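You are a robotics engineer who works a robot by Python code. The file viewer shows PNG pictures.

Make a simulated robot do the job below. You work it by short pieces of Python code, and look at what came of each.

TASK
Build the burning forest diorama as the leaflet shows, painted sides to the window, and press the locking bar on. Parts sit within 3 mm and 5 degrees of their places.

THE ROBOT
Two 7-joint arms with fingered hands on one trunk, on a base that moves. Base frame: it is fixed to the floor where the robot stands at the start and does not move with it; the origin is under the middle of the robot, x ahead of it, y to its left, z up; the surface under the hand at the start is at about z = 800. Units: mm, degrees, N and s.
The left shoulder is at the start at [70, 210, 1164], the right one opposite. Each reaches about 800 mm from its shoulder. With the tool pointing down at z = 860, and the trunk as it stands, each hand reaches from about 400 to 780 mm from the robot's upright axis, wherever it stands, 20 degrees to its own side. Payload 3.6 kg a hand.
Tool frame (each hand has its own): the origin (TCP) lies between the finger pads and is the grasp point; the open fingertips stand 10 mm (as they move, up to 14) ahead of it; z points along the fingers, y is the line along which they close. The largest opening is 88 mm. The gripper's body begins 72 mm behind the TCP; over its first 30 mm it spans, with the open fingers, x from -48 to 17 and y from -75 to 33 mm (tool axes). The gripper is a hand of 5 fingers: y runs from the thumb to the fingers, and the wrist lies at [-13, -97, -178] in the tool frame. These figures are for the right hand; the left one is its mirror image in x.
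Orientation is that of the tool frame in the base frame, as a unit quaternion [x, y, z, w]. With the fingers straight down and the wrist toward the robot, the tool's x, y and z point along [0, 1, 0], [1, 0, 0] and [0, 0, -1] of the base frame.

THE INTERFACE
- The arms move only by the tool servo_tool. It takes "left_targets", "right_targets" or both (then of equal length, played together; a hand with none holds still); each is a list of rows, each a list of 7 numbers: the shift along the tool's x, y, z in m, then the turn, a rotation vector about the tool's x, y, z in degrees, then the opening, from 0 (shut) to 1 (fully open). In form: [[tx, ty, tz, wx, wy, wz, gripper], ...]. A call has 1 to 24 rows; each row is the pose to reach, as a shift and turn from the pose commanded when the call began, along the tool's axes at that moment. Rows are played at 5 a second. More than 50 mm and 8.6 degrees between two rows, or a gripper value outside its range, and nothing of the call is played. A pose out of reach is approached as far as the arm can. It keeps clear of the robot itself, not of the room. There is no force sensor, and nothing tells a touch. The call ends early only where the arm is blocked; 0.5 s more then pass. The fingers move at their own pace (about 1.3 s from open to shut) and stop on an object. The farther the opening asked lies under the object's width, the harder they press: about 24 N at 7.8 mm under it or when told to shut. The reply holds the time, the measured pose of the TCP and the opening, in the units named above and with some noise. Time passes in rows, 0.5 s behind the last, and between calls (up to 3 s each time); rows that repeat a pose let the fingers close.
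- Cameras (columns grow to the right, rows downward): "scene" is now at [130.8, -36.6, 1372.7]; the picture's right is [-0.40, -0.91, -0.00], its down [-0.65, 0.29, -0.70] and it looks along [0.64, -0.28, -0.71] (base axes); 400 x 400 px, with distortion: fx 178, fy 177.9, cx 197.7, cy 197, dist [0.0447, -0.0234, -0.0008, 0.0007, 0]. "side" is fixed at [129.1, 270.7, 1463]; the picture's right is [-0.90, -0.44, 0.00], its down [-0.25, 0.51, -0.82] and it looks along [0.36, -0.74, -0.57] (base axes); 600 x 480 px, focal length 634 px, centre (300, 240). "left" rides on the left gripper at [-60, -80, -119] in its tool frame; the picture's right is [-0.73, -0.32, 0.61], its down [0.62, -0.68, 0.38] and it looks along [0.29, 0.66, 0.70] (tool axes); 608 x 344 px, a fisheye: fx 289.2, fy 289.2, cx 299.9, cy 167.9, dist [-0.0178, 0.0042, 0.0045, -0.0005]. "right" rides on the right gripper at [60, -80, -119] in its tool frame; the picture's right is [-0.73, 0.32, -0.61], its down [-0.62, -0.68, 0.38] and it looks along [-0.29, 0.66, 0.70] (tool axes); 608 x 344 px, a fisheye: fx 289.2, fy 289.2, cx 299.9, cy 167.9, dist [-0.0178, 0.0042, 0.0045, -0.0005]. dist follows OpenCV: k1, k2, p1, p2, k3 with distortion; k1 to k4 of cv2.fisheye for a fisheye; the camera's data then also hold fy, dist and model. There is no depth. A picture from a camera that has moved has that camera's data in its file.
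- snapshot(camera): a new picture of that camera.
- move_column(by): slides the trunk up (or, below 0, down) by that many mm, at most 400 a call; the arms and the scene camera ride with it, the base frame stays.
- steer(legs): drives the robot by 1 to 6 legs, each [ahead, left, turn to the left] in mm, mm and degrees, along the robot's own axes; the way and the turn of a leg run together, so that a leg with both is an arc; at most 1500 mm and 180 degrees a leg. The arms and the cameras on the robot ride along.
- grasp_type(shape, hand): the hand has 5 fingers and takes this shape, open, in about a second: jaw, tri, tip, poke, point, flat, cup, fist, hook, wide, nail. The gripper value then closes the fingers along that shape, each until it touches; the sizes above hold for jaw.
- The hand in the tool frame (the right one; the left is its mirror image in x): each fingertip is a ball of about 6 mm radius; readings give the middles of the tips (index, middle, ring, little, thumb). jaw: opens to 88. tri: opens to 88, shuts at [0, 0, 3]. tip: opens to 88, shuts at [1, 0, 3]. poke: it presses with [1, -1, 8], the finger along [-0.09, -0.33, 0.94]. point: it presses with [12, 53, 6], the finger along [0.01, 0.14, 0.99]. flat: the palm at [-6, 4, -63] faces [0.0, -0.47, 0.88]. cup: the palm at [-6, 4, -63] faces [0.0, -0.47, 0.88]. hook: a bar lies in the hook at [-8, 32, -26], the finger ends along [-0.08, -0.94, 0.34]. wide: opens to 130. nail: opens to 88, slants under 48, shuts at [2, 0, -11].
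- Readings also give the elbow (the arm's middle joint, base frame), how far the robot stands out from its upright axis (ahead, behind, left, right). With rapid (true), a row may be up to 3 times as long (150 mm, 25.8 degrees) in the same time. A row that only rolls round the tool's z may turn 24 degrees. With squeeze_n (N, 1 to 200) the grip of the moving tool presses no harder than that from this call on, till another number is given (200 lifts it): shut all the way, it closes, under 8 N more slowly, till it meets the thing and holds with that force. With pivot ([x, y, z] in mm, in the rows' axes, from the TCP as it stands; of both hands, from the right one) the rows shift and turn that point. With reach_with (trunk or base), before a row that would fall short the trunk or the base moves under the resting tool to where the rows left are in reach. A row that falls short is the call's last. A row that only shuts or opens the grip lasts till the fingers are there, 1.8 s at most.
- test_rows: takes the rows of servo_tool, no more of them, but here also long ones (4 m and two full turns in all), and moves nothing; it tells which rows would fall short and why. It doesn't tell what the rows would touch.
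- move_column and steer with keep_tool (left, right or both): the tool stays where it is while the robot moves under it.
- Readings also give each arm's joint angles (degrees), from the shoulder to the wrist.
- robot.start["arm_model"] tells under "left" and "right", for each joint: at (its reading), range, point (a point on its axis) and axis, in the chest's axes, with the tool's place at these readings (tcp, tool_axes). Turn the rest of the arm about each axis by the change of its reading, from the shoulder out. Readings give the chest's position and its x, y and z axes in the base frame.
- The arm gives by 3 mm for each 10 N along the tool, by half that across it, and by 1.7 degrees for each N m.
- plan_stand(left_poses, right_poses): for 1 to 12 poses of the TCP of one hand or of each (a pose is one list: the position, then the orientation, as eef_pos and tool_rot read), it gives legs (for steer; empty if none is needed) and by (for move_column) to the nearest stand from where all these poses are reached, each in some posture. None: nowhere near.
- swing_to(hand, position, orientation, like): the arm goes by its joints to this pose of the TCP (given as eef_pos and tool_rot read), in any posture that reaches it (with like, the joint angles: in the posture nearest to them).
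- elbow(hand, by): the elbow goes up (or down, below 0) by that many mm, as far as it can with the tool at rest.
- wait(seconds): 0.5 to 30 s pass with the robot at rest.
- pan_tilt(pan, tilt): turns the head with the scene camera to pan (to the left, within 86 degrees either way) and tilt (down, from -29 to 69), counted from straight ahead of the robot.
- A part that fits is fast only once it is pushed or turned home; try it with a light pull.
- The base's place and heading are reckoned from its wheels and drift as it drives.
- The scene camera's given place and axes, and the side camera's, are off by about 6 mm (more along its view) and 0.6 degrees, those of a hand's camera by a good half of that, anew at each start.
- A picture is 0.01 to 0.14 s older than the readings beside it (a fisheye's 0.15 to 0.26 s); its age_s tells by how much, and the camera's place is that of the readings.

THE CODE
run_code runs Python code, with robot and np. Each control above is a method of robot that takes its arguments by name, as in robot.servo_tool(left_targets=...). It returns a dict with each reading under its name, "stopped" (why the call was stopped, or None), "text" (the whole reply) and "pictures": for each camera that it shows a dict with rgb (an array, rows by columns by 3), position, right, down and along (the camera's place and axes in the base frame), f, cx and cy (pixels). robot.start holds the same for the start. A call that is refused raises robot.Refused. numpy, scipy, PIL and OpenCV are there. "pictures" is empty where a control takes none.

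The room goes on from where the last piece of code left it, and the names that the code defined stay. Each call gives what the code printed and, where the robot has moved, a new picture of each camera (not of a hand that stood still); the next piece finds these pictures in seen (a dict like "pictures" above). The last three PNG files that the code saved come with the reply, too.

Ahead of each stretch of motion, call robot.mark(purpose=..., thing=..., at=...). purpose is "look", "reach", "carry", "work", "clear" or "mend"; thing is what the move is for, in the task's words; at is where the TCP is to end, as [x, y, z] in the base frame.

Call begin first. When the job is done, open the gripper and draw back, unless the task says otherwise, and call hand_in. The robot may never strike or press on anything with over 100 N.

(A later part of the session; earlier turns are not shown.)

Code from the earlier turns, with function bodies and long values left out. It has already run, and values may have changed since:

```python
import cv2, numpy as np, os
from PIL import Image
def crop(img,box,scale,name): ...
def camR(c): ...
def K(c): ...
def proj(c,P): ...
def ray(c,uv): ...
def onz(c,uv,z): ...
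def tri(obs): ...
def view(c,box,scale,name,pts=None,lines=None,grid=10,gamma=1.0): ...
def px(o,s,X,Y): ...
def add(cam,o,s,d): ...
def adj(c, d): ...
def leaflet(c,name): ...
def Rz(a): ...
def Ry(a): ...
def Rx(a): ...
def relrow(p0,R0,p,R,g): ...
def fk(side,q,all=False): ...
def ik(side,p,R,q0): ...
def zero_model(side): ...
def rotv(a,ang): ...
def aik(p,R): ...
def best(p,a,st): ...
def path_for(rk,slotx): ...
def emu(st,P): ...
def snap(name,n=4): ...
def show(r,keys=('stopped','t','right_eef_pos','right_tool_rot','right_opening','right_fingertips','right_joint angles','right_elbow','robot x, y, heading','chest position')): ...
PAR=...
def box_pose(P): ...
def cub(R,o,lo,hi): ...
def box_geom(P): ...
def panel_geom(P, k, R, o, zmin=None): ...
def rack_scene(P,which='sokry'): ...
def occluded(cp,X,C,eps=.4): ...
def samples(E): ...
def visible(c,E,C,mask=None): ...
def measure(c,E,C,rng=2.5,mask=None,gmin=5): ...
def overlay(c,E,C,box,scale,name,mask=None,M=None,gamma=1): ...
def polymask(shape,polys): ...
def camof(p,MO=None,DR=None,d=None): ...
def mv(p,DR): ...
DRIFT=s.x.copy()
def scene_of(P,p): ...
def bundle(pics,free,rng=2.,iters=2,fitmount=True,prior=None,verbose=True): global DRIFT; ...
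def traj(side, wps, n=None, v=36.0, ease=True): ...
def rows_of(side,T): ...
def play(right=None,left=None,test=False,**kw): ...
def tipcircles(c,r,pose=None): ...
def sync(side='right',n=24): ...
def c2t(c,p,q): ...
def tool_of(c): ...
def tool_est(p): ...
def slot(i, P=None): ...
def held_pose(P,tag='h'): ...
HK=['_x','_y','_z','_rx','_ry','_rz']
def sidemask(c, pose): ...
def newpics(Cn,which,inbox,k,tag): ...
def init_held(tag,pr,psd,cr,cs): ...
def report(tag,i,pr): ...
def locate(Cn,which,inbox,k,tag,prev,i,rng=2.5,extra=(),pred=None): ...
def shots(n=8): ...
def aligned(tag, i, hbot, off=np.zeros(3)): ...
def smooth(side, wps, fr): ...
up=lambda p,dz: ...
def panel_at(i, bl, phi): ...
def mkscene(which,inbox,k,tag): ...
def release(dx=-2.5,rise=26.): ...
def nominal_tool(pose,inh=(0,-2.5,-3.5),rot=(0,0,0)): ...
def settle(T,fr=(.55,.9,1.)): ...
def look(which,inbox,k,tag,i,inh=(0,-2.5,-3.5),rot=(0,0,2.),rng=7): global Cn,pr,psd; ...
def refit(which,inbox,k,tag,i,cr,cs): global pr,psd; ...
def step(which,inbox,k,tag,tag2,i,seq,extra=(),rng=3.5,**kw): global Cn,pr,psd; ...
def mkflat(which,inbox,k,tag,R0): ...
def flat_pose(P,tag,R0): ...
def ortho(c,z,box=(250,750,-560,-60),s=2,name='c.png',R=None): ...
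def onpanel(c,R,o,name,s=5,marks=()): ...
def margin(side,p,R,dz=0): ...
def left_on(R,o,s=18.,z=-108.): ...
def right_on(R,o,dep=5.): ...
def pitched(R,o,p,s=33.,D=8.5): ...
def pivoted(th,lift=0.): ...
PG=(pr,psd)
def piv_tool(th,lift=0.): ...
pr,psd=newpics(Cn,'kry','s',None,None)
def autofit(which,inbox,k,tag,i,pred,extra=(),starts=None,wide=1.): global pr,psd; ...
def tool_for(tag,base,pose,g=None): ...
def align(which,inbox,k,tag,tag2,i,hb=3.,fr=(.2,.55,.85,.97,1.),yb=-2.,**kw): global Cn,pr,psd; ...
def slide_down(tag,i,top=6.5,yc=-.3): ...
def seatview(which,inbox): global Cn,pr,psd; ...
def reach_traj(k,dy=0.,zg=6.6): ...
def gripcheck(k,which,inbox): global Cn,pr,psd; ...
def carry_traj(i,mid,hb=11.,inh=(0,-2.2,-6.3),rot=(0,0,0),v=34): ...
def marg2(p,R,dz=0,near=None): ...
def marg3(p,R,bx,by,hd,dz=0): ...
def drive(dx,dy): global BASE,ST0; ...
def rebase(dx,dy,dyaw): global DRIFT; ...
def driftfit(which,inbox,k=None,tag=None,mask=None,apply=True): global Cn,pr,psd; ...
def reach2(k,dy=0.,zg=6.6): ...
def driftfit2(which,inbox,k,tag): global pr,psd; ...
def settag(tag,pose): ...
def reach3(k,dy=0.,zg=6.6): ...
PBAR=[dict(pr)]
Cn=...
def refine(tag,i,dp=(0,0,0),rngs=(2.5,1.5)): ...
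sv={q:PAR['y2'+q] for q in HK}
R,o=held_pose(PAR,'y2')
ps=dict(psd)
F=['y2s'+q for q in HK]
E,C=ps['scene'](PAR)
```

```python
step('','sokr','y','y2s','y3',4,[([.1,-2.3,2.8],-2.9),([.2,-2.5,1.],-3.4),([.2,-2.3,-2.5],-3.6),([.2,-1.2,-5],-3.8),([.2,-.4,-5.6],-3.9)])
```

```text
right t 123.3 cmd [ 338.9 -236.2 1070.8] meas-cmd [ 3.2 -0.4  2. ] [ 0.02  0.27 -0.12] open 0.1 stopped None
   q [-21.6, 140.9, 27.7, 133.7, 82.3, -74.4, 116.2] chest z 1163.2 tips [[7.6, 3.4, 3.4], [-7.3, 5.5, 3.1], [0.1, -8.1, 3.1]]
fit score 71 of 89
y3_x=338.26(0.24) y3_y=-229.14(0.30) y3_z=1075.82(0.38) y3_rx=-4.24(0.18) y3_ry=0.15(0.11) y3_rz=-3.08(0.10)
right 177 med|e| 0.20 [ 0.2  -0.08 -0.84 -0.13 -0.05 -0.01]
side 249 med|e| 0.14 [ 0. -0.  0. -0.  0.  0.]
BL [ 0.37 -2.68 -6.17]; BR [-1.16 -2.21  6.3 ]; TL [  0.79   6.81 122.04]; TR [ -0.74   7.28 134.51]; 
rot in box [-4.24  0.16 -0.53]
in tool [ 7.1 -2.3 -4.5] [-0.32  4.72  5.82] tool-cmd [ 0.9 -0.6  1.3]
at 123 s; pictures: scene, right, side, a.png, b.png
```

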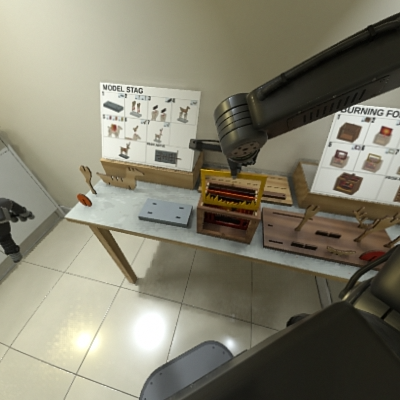

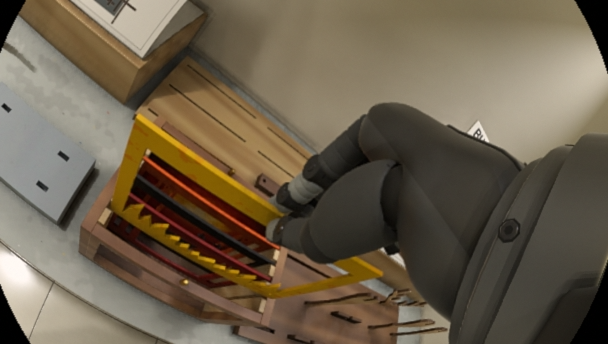

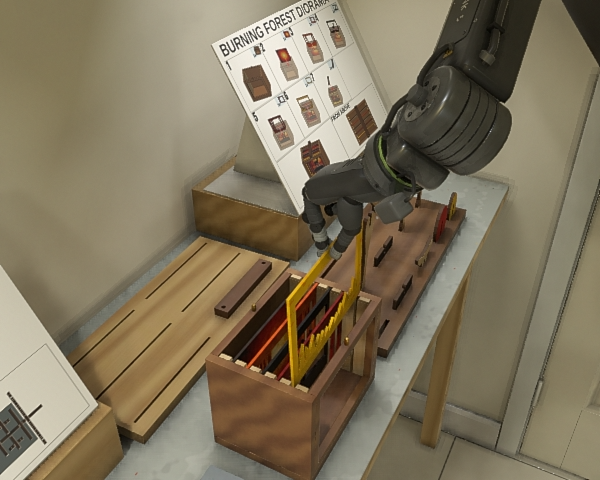

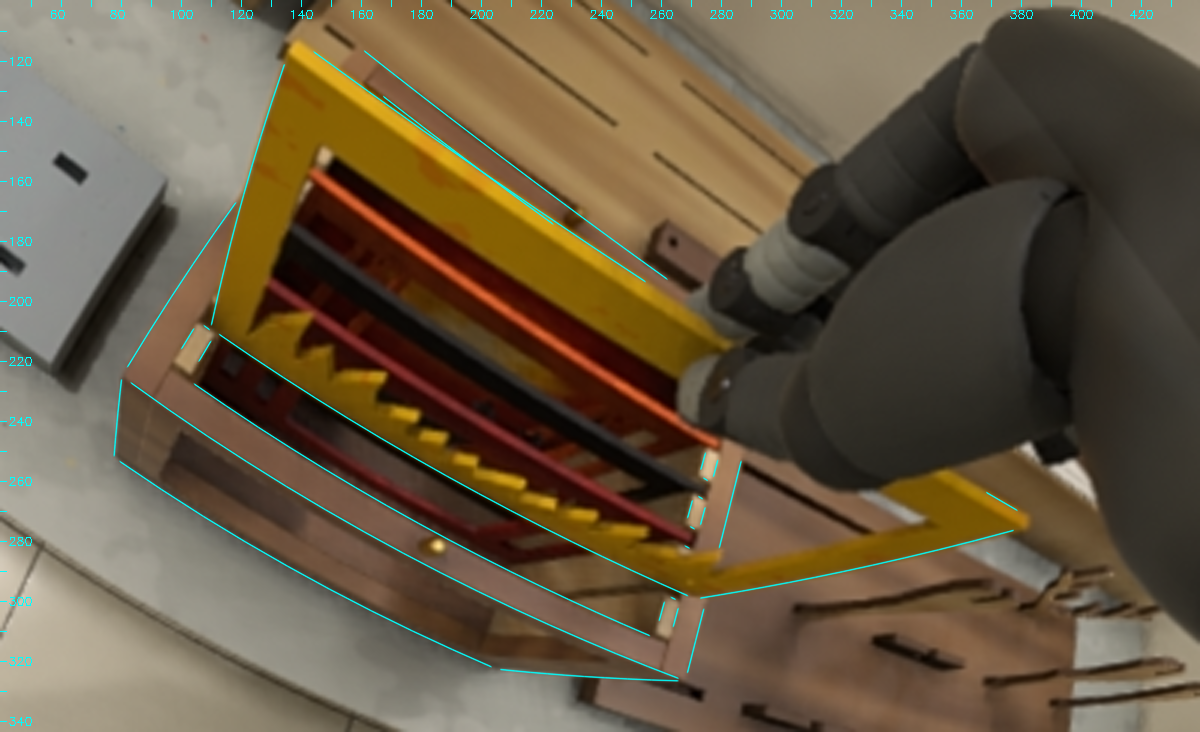

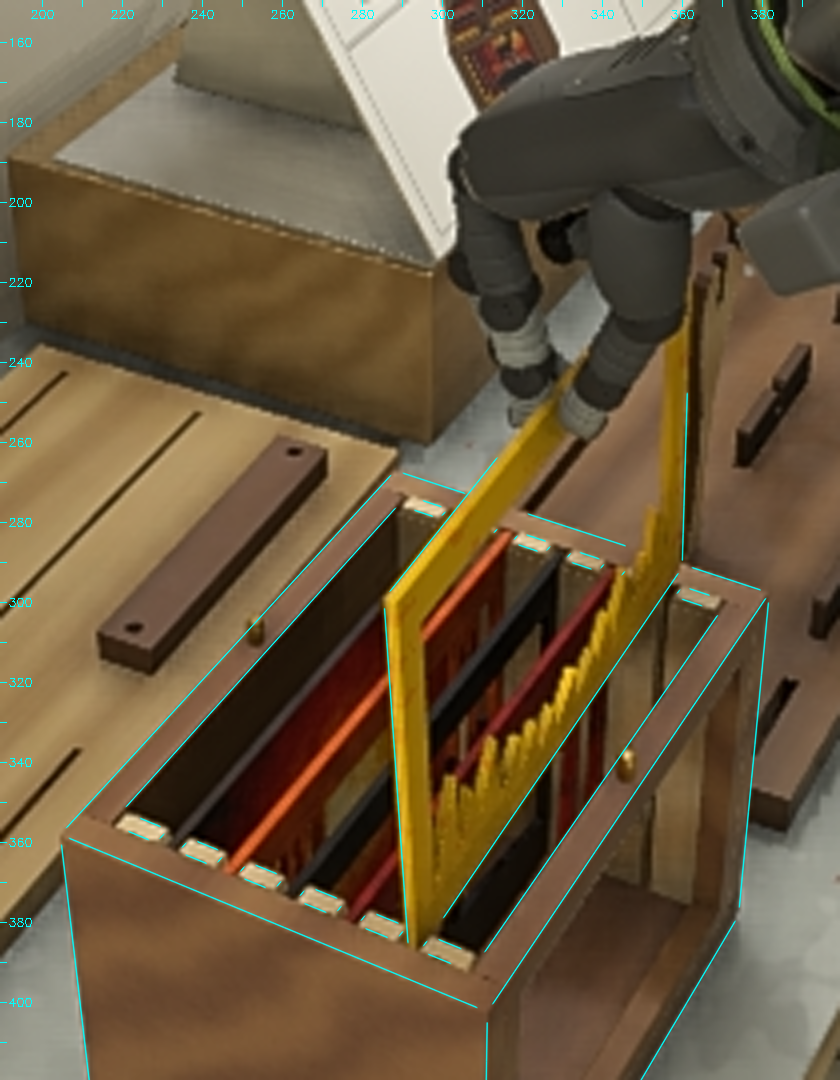

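```python
step('','sokr','y','y3','y4',4,[([.2,-.4,-6.3],-4.0),([.1,1.0,-6.6],-3.6),([0,1.3,-7.2],-3.0),([0,1.3,-8.2],-2.2),([0,1.1,-10],-1.3),([0,.7,-14],-.6),([0,.1,-19],-.1),([0,0,-20],0)])
```

```text
right t 125.3 cmd [ 338.6 -242.9 1050.5] meas-cmd [1.6 2.2 0.7] [-0.11  0.42  0.21] open 0.1 stopped None
   q [-22.1, 137.0, 24.8, 137.5, 75.2, -72.0, 121.3] chest z 1163.2 tips [[7.6, 3.4, 3.4], [-7.3, 5.5, 3.1], [1.0, -6.8, 3.3]]
fit score 64 of 79
y4_x=336.88(0.22) y4_y=-233.54(0.28) y4_z=1055.99(0.36) y4_rx=-1.09(0.18) y4_ry=-0.42(0.11) y4_rz=-2.81(0.10)
right 174 med|e| 0.12 [-0.28  0.21 -1.37 -0.11 -0.08  0.05]
side 243 med|e| 0.13 [ 0. -0.  0. -0.  0.  0.]
BL [  0.16   0.12 -21.71]; BR [ -0.62   0.15 -18.49]; TL [ -0.77   2.58 106.83]; TR [ -1.56   2.61 110.04]; 
rot in box [-1.09 -0.42 -0.26]
in tool [ 7.5 -2.1 -4.7] [-1.36  4.13  5.42] tool-cmd [-0.4  1.6  0.8]
at 125 s; pictures: scene, right, side, a.png, b.png
```

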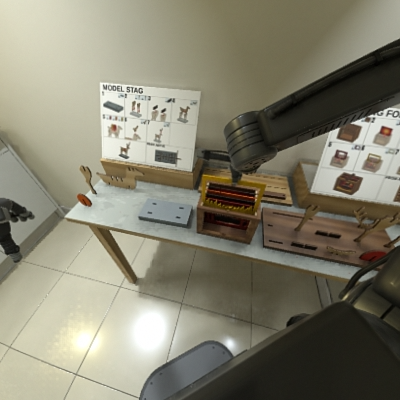

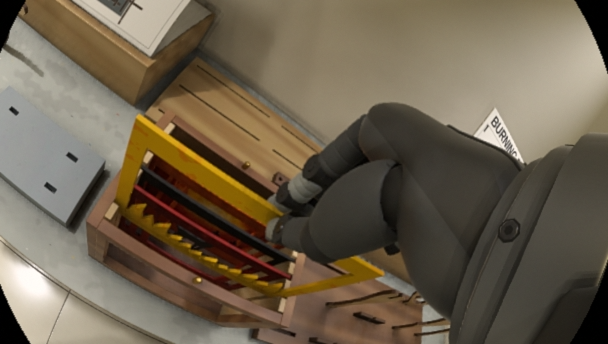

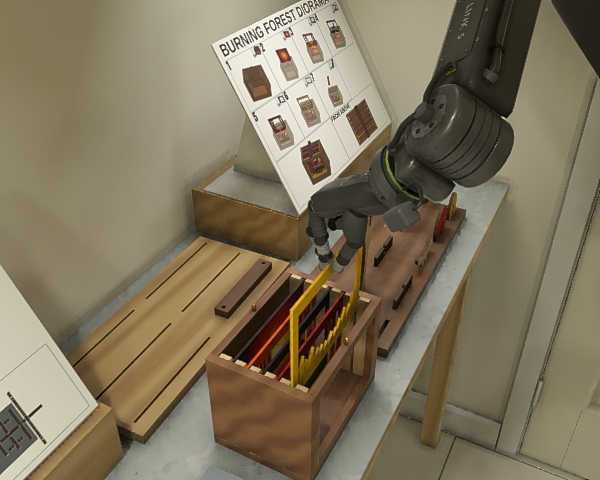

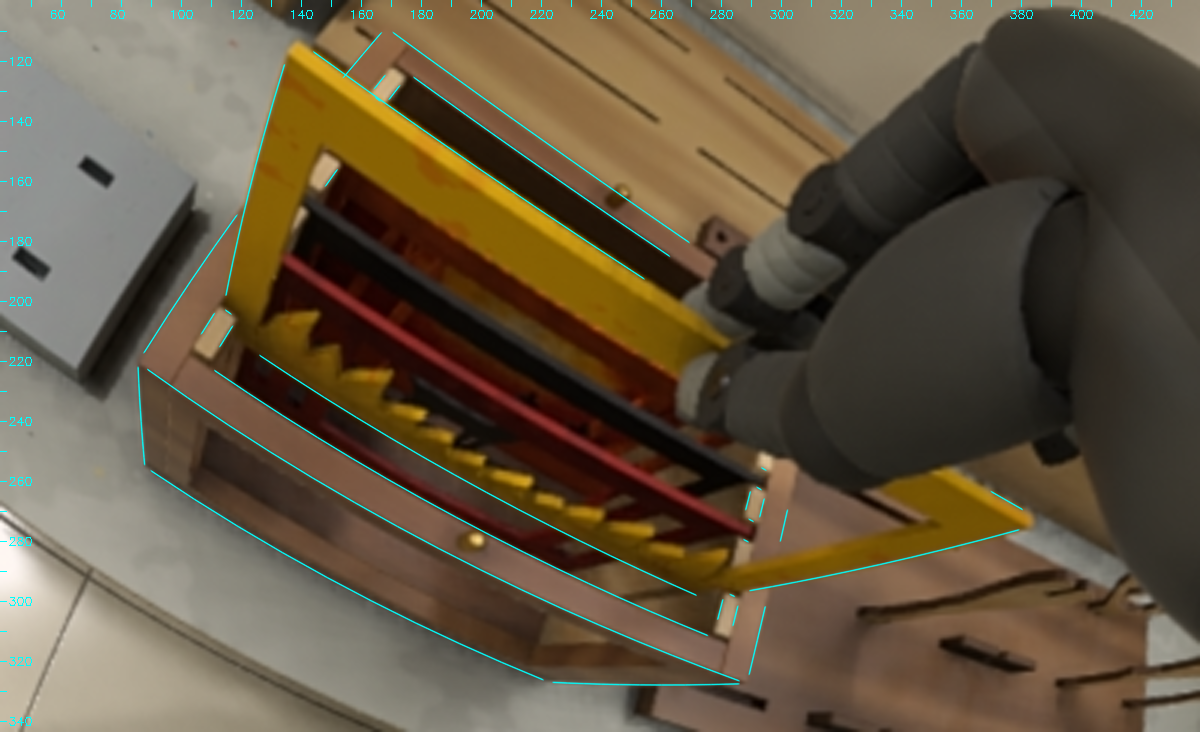

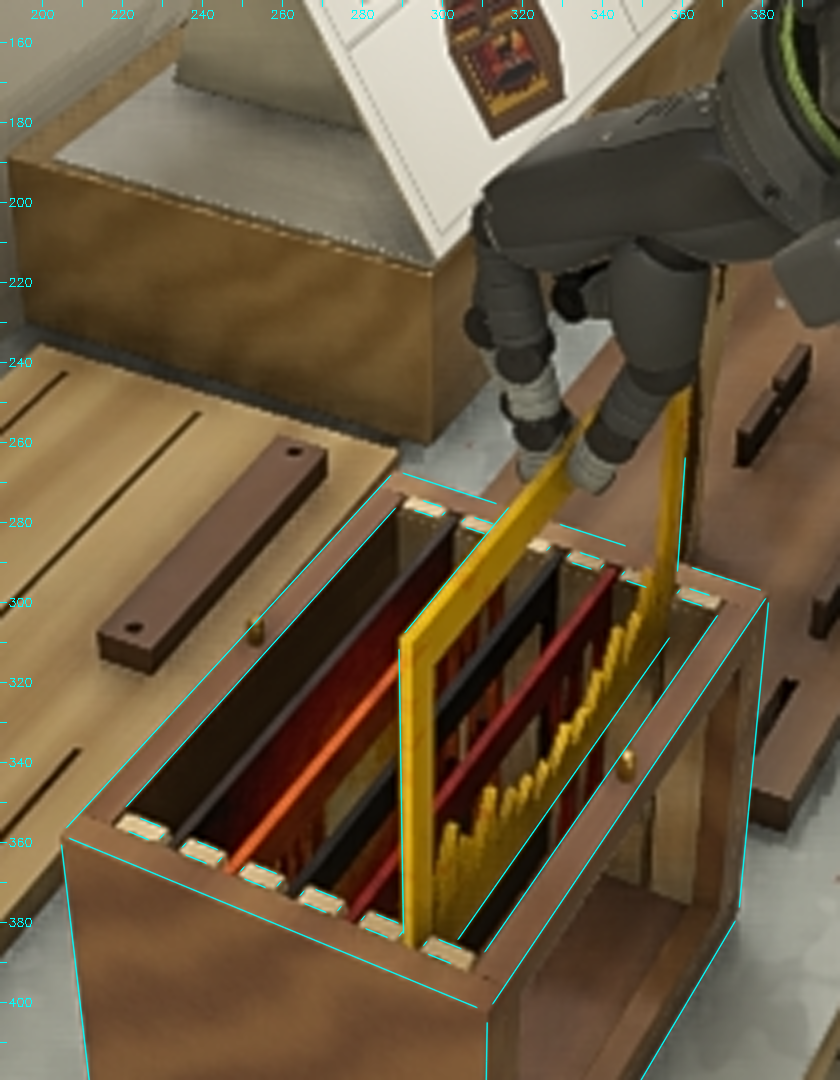

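```python
r=slide_down('y4',4,top=7.5,yc=.4)
Cn=shots(); view(Cn['right'],(40,80,440,344),3,'a.png'); view(Cn['side'],(230,250,400,410),6,'b.png')
```

```text
right t 127.7 cmd [ 339.7 -245.   949.4] meas-cmd [1.3 1.4 0.4] [-0.14  0.37 -0.09] open 0.1 stopped None
   q [-40.9, 137.6, 21.3, 138.4, 54.3, -70.4, 138.6] chest z 1162.9 tips [[7.6, 3.4, 3.4], [-7.8, 5.0, 4.3], [1.0, -6.8, 3.3]]
at 128 s; pictures: scene, right, side, a.png, b.png
```

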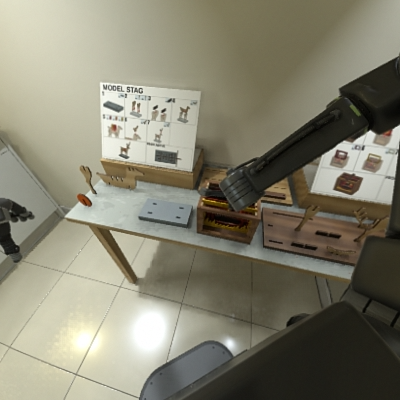

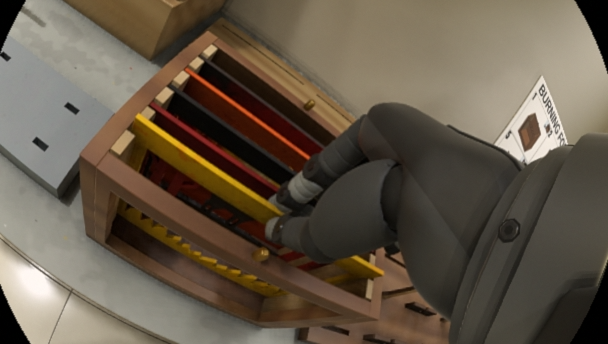

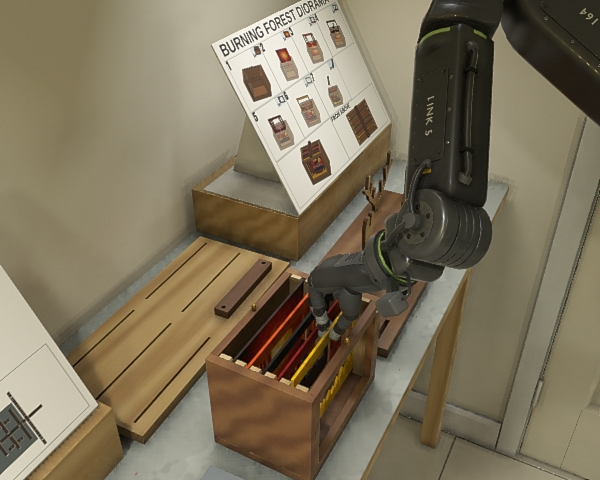

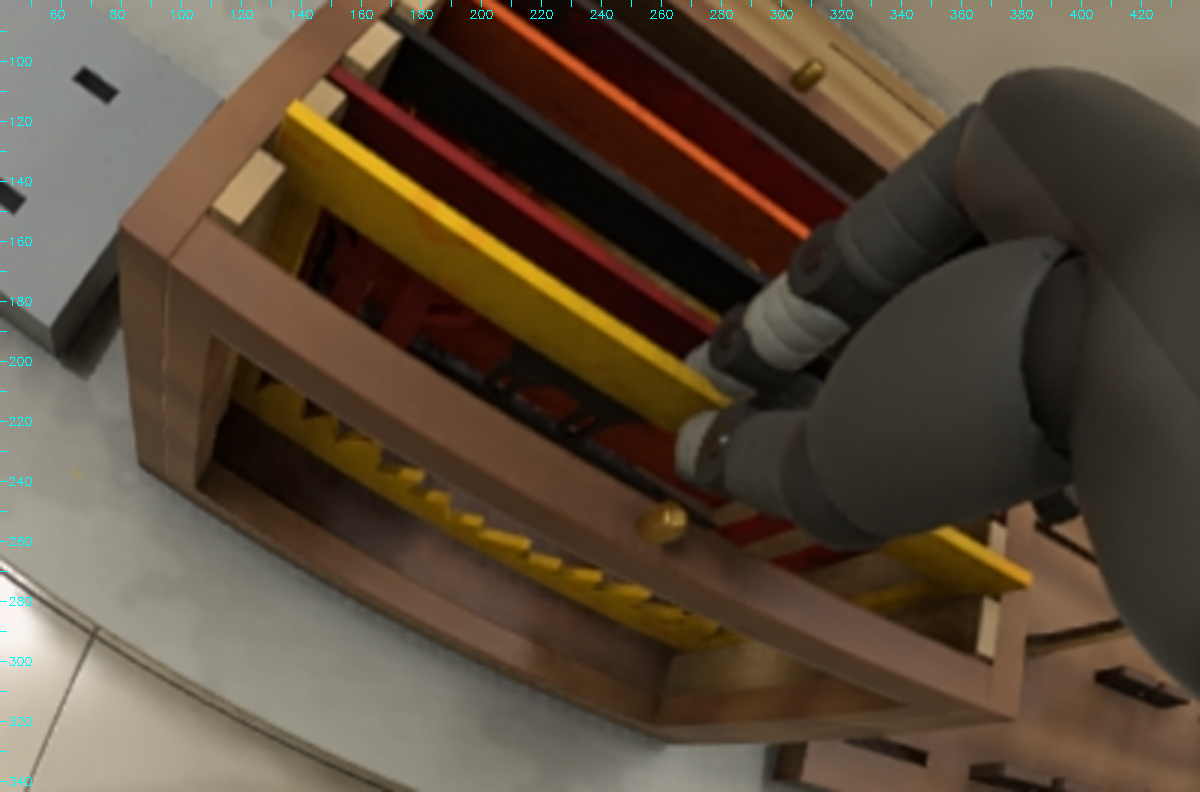

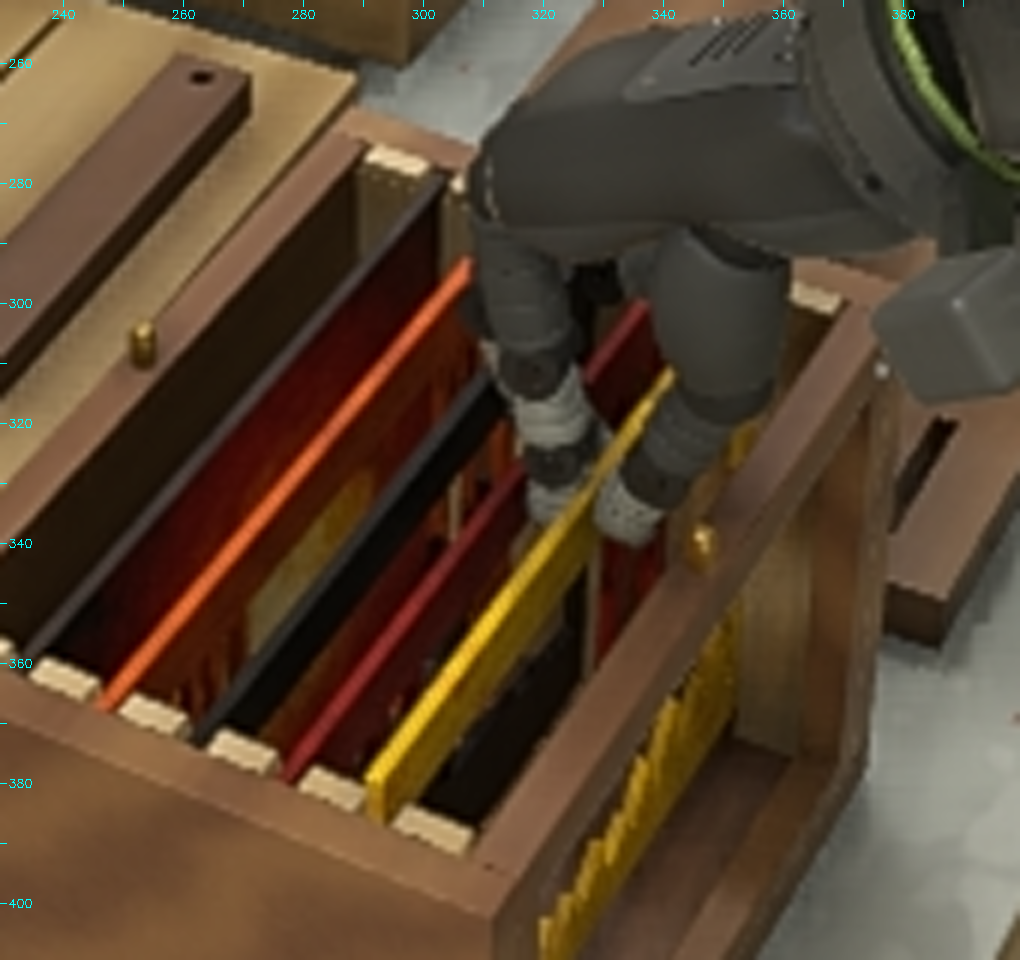

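```python
robot.mark(purpose='clear',thing='yellow grass frame',at=[339,-245,976])
T=release(-.5); tt=play(T,test=True); print(tt[:200]); play(T)
seatview('','sokry')
```

```text
every row is in reach
right 
right t 130.1 cmd [ 339.2 -245.   975.9] meas-cmd [ 0.2  0.3 -0.1] [-0.05  0.45 -0.08] open 22.0 stopped None
   q [-35.4, 136.8, 21.9, 139.3, 59.5, -70.6, 134.4] chest z 1162.9 tips [[7.2, 16.5, 3.5], [-7.8, 16.5, 3.3], [0.5, -18.5, 2.5]]
bx=375.84(0.09) by=-237.84(0.14) byaw=-2.48(0.07)
right 143 med|e| 0.13 [-0.71  0.73 -0.52 -0.07 -0.15 -0.  ]
side 160 med|e| 0.13 [-0. -0.  0.  0. -0.  0.]
at 130 s; pictures: scene, right, side, a.png, b.png
```

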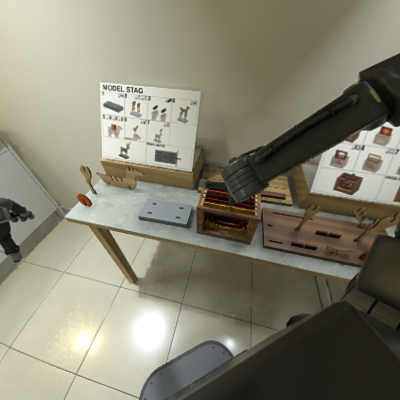

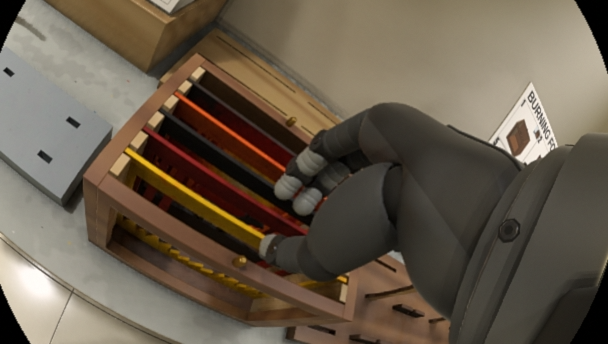

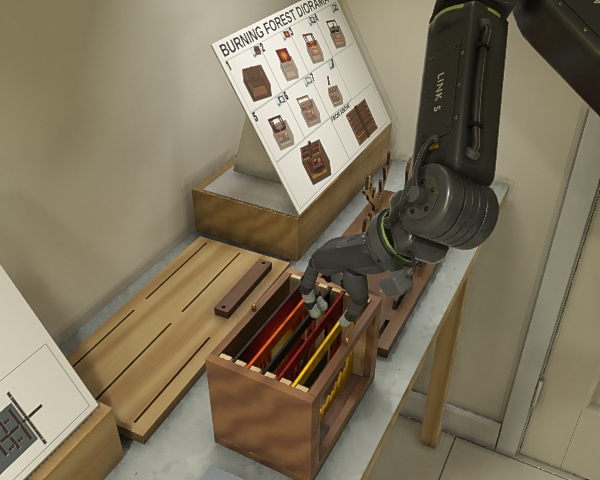

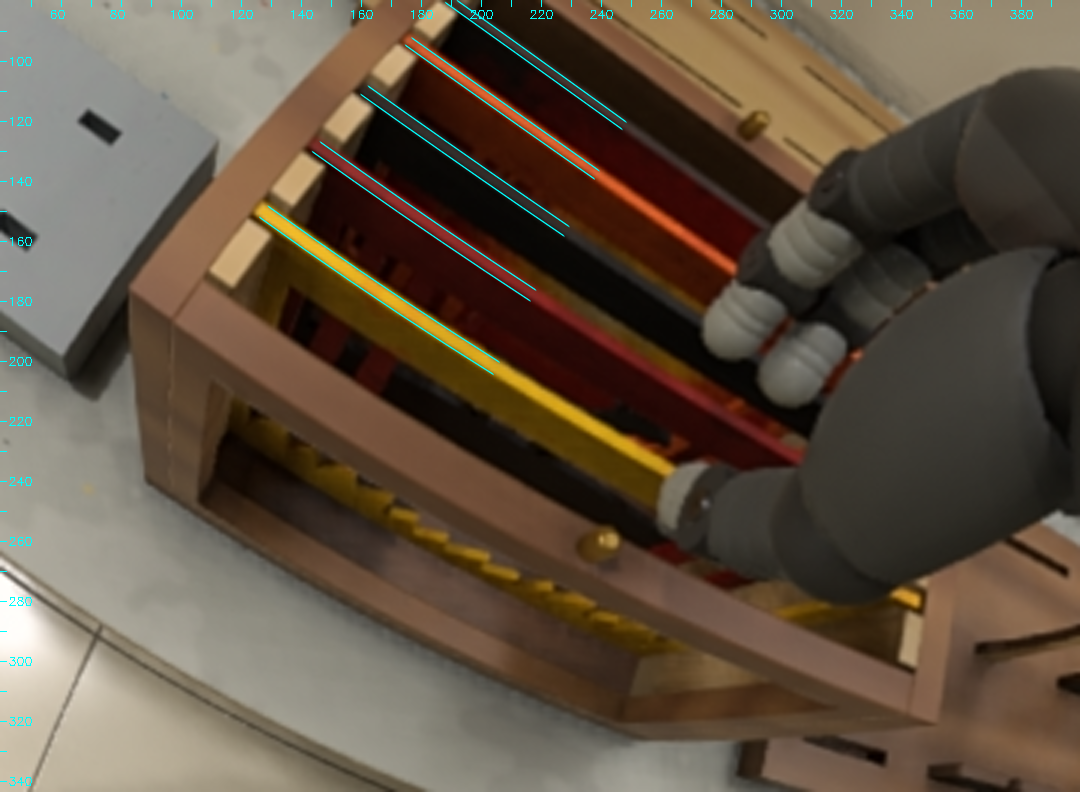

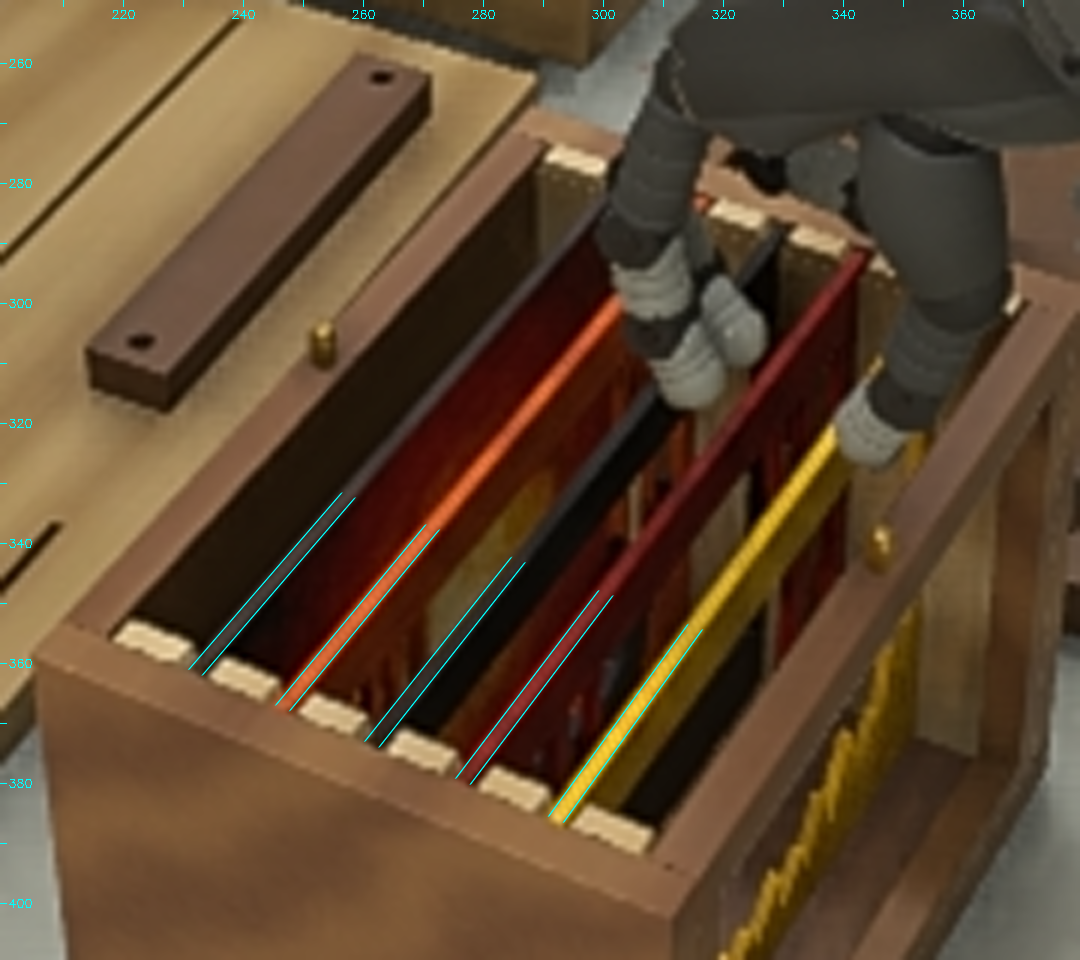

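```python
print({k:v for k,v in PG[0].items() if k not in('c','mask','scene')}, PG[0]['c']['position'])
view(PG[0]['c'],(330,20,520,140),6,'a.png'); view(PBAR[0]['c'],(295,275,425,344),9,'b.png'); view(Cn['side'],(205,250,285,325),13,'c.png')
```

```text
{'cam': 'right', 'moved': 1, 'd': array([-0.25347814,  0.26170316, -0.22012967, -0.11463744, -0.11245752,
       -0.00866551])} [ 559.7 -287.2 1092.9]
at 130 s; pictures: a.png, b.png, c.png
```

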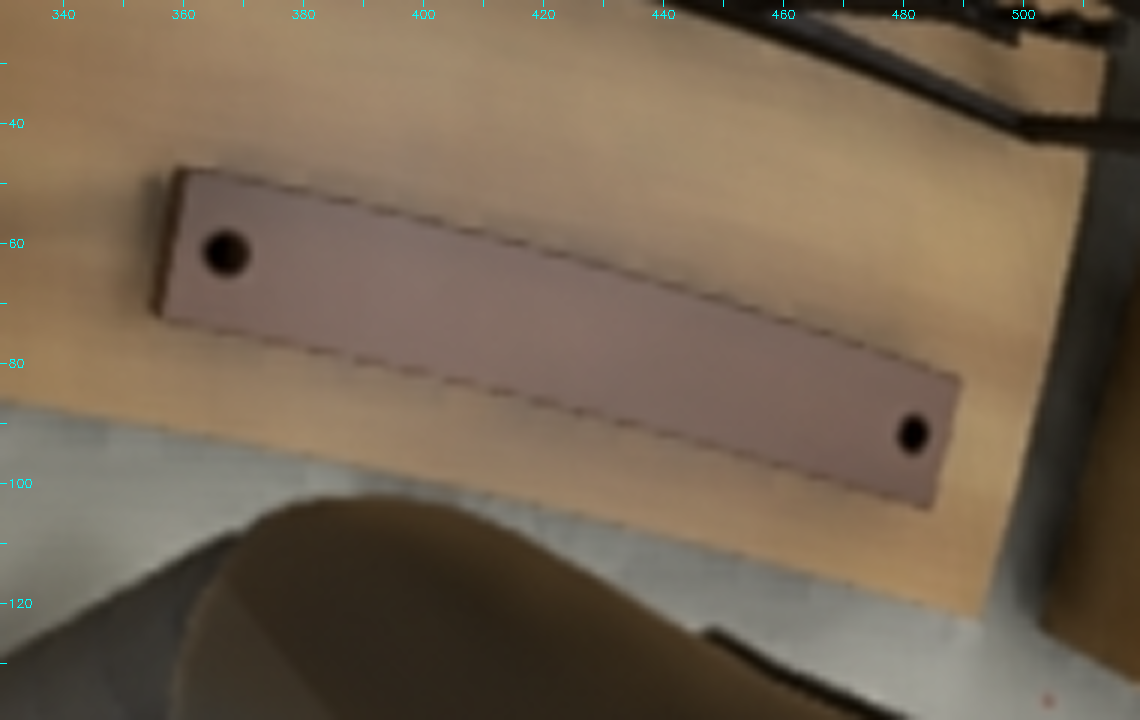

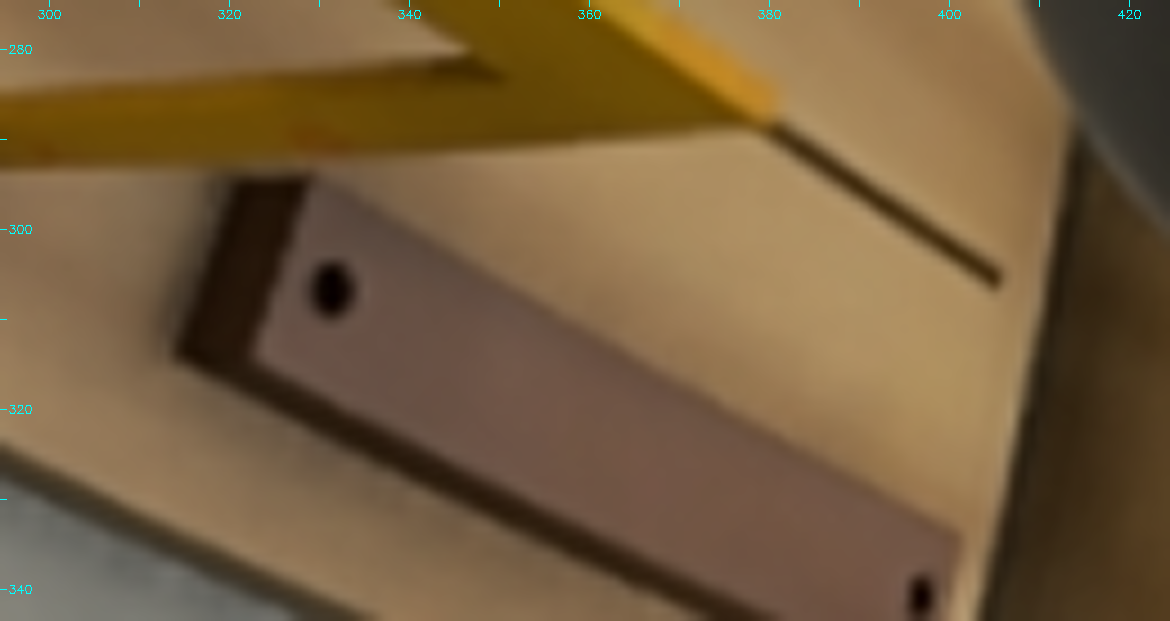

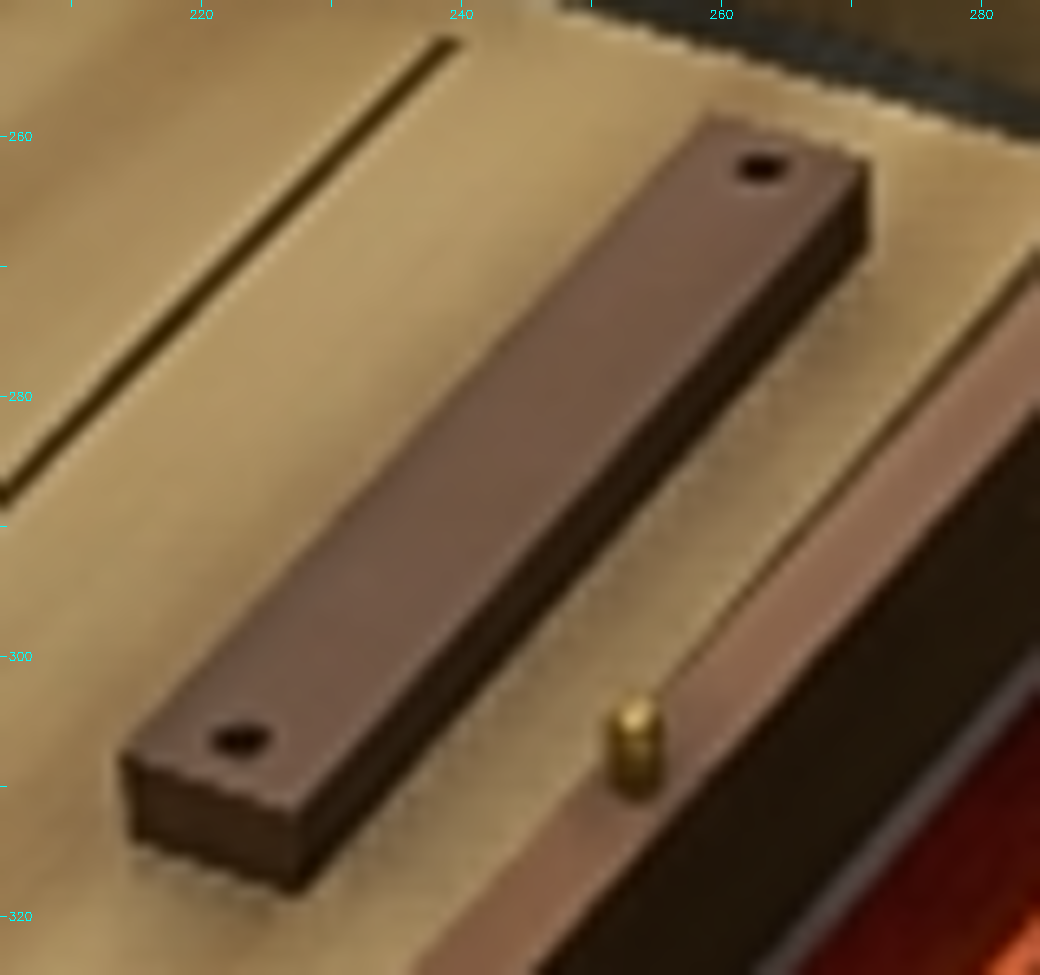

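```python
def xform_cam(c,D0,D1):
    c=dict(c); o=np.array([450,-250,0.]); R=Rz(D1[2]-D0[2])
    c['position']=R@(np.array(c['position'])-o-[D0[0],D0[1],0])+o+[D1[0],D1[1],0]
    for k in('right','down','along'): c[k]=R@np.array(c[k])
    return c
D0=np.array([-3.0901626,-11.7378817,-0.72685504])
pg=dict(PG[0]); pg['c']=xform_cam(PG[0]['c'],D0,DRIFT); pg['d']=PG[0]['d'].copy()
def blob(c,uv,r=5):
    x,y=int(round(uv[0])),int(round(uv[1])); g=c['rgb'][y-r:y+r+1,x-r:x+r+1].astype(float).mean(2)
    yy,xx=np.mgrid[y-r:y+r+1,x-r:x+r+1]; m=np.hypot(xx-uv[0],yy-uv[1])<=r
    bg=np.percentile(g[m],70); w=np.clip((bg*.85-g),0,None)*m
    return np.array([(w*xx).sum(),(w*yy).sum()])/w.sum(), ((g<(bg+g[m].min())/2)&m).sum()
cs=camof(psd); c1=camof(pg); c2=camof(PBAR[0])
H=[]
for a,b,cc,rr in (((223,306.3),(367,61.5),(331.3,306.5),(4,6,4)),((263,262.3),(481.5,92),(396.8,340.5),(3,5,3))):
    ob=[(c,blob(c,u,r)[0]) for c,u,r in zip((cs,c1,c2),(a,b,cc),rr)]; P_,e=tri(ob); H.append(P_); print(np.round(P_,2),e,[blob(c,u,r)[1] for c,u,r in zip((cs,c1,c2),(a,b,cc),rr)])
H=np.array(H); print('spacing',np.linalg.norm(H[0]-H[1]),'centre',H.mean(0),'yaw',np.degrees(np.arctan2(-(H[0]-H[1])[0],(H[0]-H[1])[1])),'rkz',PAR['rkz'])
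def bar_geom(P,R,o,holes=True,allfaces=True):
    # origin: middle of the top face; y along the bar
    L,W,T_,hs,hr=P['bL']/2,P['bW']/2,P['bT'],P['bS']/2,P['bR']; E=[]; T=lambda p:o+R@np.array(p,float)
    for s in(1,-1):
        E.append(('bar_t',T([s*W,-L+3,0]),T([s*W,L-3,0]),24)); E.append(('bar_e',T([-W+2.5,s*L,0]),T([W-2.5,s*L,0]),6))
        E.append(('bar_b',T([s*W,-L+3,-T_]),T([s*W,L-3,-T_]),24,(R@[s,0,0],R@[0,0,-1]))); E.append(('bar_f',T([-W+2.5,s*L,-T_]),T([W-2.5,s*L,-T_]),6,(R@[0,s,0],R@[0,0,-1])))
        for u in(1,-1): E.append(('bar_v',T([s*W,u*L,-2.5]),T([s*W,u*L,-T_+2.5]),3,(R@[s,0,0],R@[0,u,0])))
        if holes:
            for a in np.arange(8)*np.pi/4:
                q=np.array([hr*np.cos(a),s*hs+hr*np.sin(a),0]); t=np.array([-np.sin(a),np.cos(a),0])*.2
                E.append(('bar_h',T(q-t),T(q+t),2))
    return E,[cub(R,o,[-W+.05,-L+.05,-T_+.05],[W-.05,L-.05,-.05])]
PAR.update(bL=140.,bW=22.,bT=12.,bS=float(np.linalg.norm(H[0]-H[1])),bR=3.,barx=H.mean(0)[0],bary=H.mean(0)[1],barz=H.mean(0)[2],baryaw=float(np.degrees(np.arctan2(-(H[0]-H[1])[0],(H[0]-H[1])[1]))))
def sc_bar(P): return bar_geom(P,Rz(P['baryaw']),np.array([P['barx'],P['bary'],P['barz']]))
q1=dict(pg,scene=sc_bar,mask=None); q2=dict(PBAR[0],scene=sc_bar,mask=None,d=PBAR[0]['d'].copy()); q3=dict(psd,scene=sc_bar,mask=None)
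FB=['bL','bW','bT','bS','bR','barx','bary','barz','baryaw']
for rg in(2.5,1.5): bundle([q1,q2,q3],FB,rg,2,fitmount=False)
E,C=sc_bar(PAR); overlay(camof(q1),E,C,(330,20,520,140),6,'a.png'); overlay(camof(q2),E,C,(295,275,425,344),9,'b.png'); overlay(camof(q3),E,C,(205,250,285,325),13,'c.png')
```

```text
[ 550.43 -339.25  835.45] [array([-0.2, -0.1]), array([ 0. , -0.2]), array([-0.2,  0.5])] [np.int64(8), np.int64(41), np.int64(19)]
[ 549.34 -463.01  835.49] [array([-0.2, -0.3]), array([ 0.1, -0.1]), array([-0.4,  0.4])] [np.int64(7), np.int64(23), np.int64(8)]
spacing 123.76681225878399 centre [ 549.88641084 -401.13378481  835.46969449] yaw -0.5028003435473533 rkz 824.0
bL=139.83(0.57) bW=24.06(0.17) bT=12.84(0.31) bS=123.78(0.52) bR=3.10(0.10) barx=550.40(0.56) bary=-402.35(0.92) barz=834.02(0.83) baryaw=-0.48(0.10)
right 104 med|e| 0.25 [ 0.15 -0.15  0.46  0.   -0.02  0.03]
right 89 med|e| 0.12 [-0.33  1.03 -0.6  -0.11 -0.04  0.  ]
side 128 med|e| 0.08 [-0. -0. -0.  0. -0.  0.]
bL=139.84(0.57) bW=24.11(0.17) bT=12.82(0.31) bS=123.76(0.52) bR=3.10(0.10) barx=550.41(0.56) bary=-402.35(0.92) barz=834.02(0.83) baryaw=-0.48(0.10)
right 104 med|e| 0.25 [ 0.18 -0.15  0.53 -0.   -0.01  0.03]
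right 89 med|e| 0.12 [-0.34  1.01 -0.63 -0.11 -0.04  0.  ]
side 128 med|e| 0.09 [-0. -0. -0.  0. -0.  0.]
at 130 s; pictures: a.png, b.png, c.png
```

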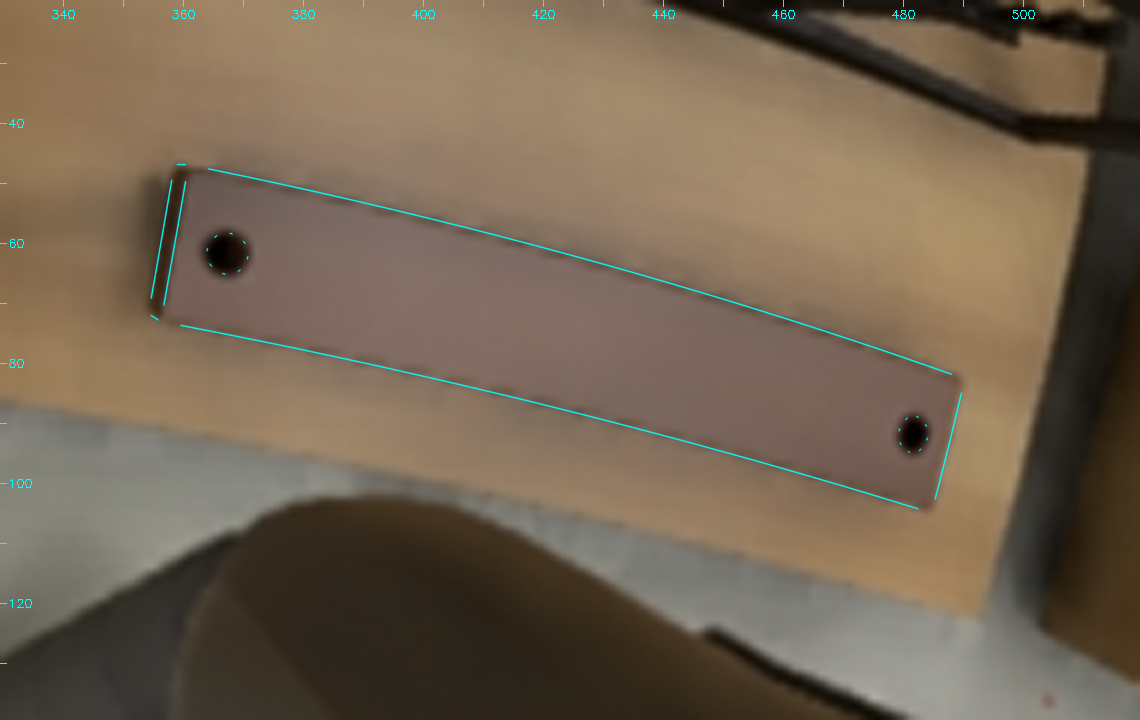

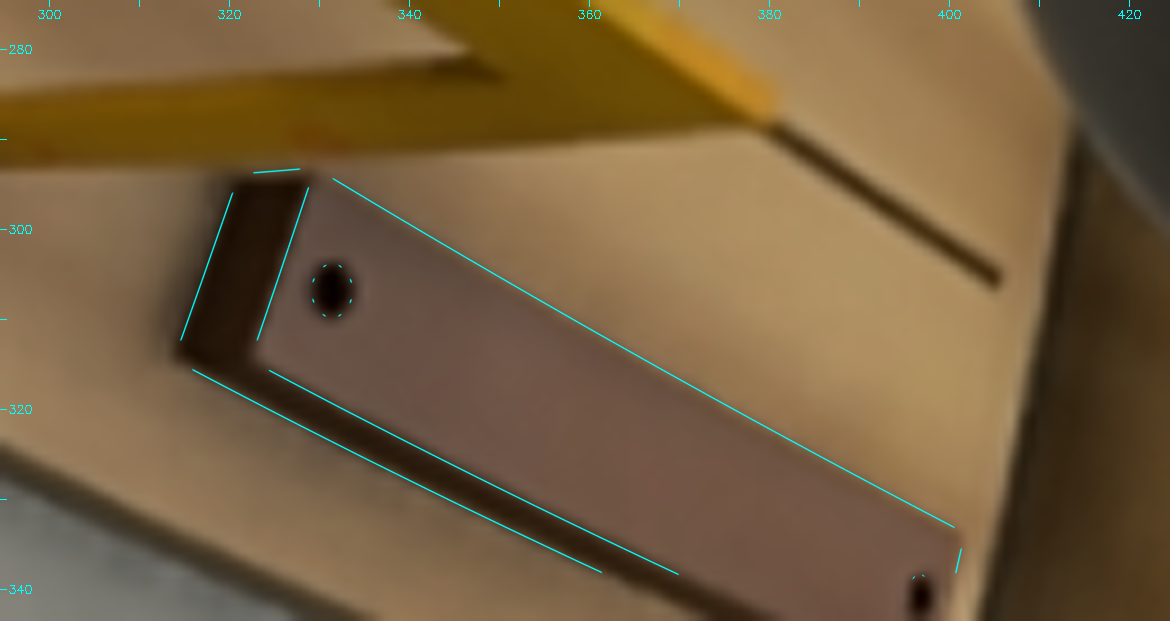

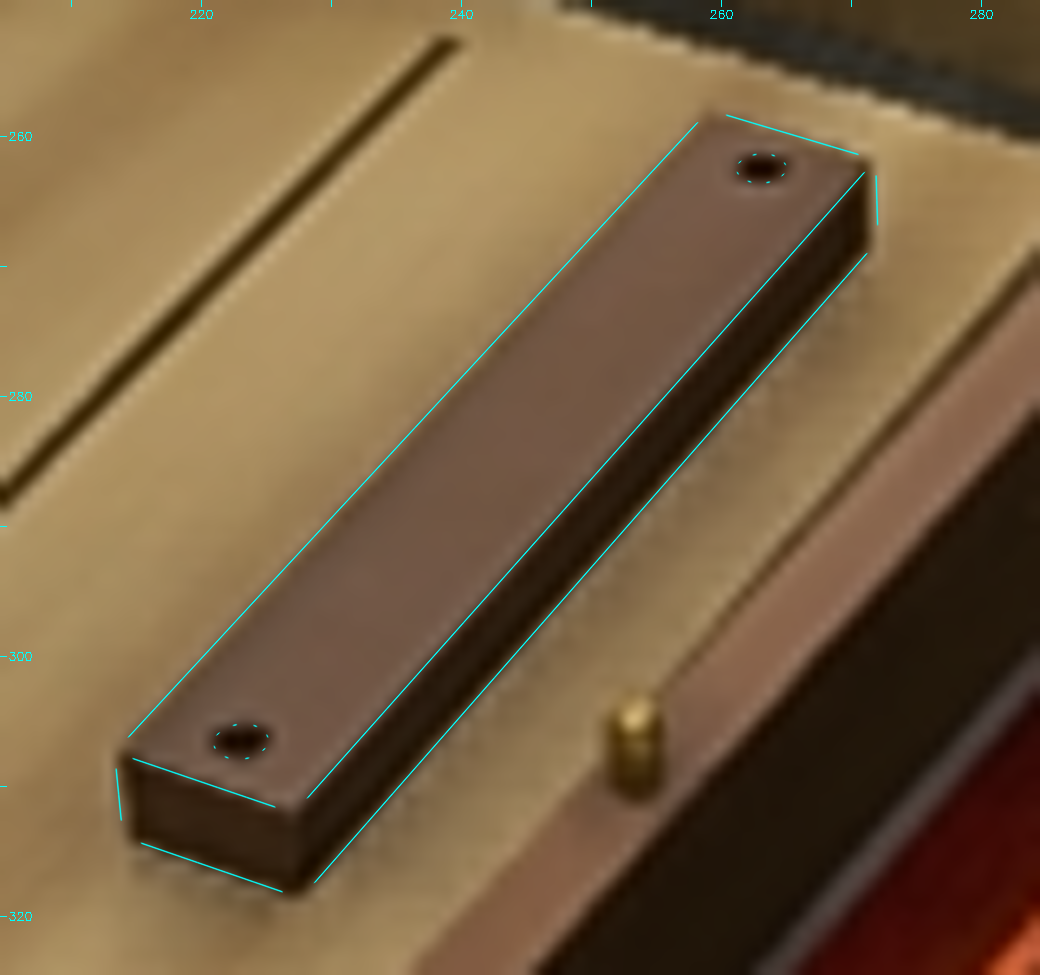

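```python
def peg(s,P=None):
    P=PAR if P is None else P; R,o=box_pose(P); return o+R@np.array([s*(P['B']-P['t']/2),0,0])
def peglines(c,r=2.75,h=(0,7.5),rt=1.6,ht=10):
    L=[]; a=np.linspace(0,2*np.pi,25)
    for s in(1,-1):
        p=peg(s)
        for z,rr in((h[0],r),(h[1],r),(ht,rt)): L.append(proj(c,p+np.c_[rr*np.cos(a),rr*np.sin(a),np.full(25,z)]))
    return L
cr=camof(pr); cs=camof(psd); ims=[]
for c,hw in((cr,14),(cs,10)):
    row=[]
    for s in(-1,1):
        u=proj(c,peg(s)+[0,0,5])[0]; x,y=int(u[0]),int(u[1])
        for L in(None,peglines(c)):
            view(c,(x-hw,y-hw,x+hw,y+hw),280//(2*hw),'t.png',lines=L,grid=0,gamma=.8); row.append(np.array(Image.open('t.png')))
    ims.append(np.hstack(row))
Image.fromarray(np.vstack(ims)).save('a.png'); print(peg(-1),peg(1),PAR['B'],PAR['t'])
import os; os.remove('t.png')
```

```text
[ 314.15634958 -235.16294198  947.55126704] [ 437.53086034 -240.51049086  947.55126704] 66.72388088476788 9.957413229008266
at 130 s; pictures: a.png
```

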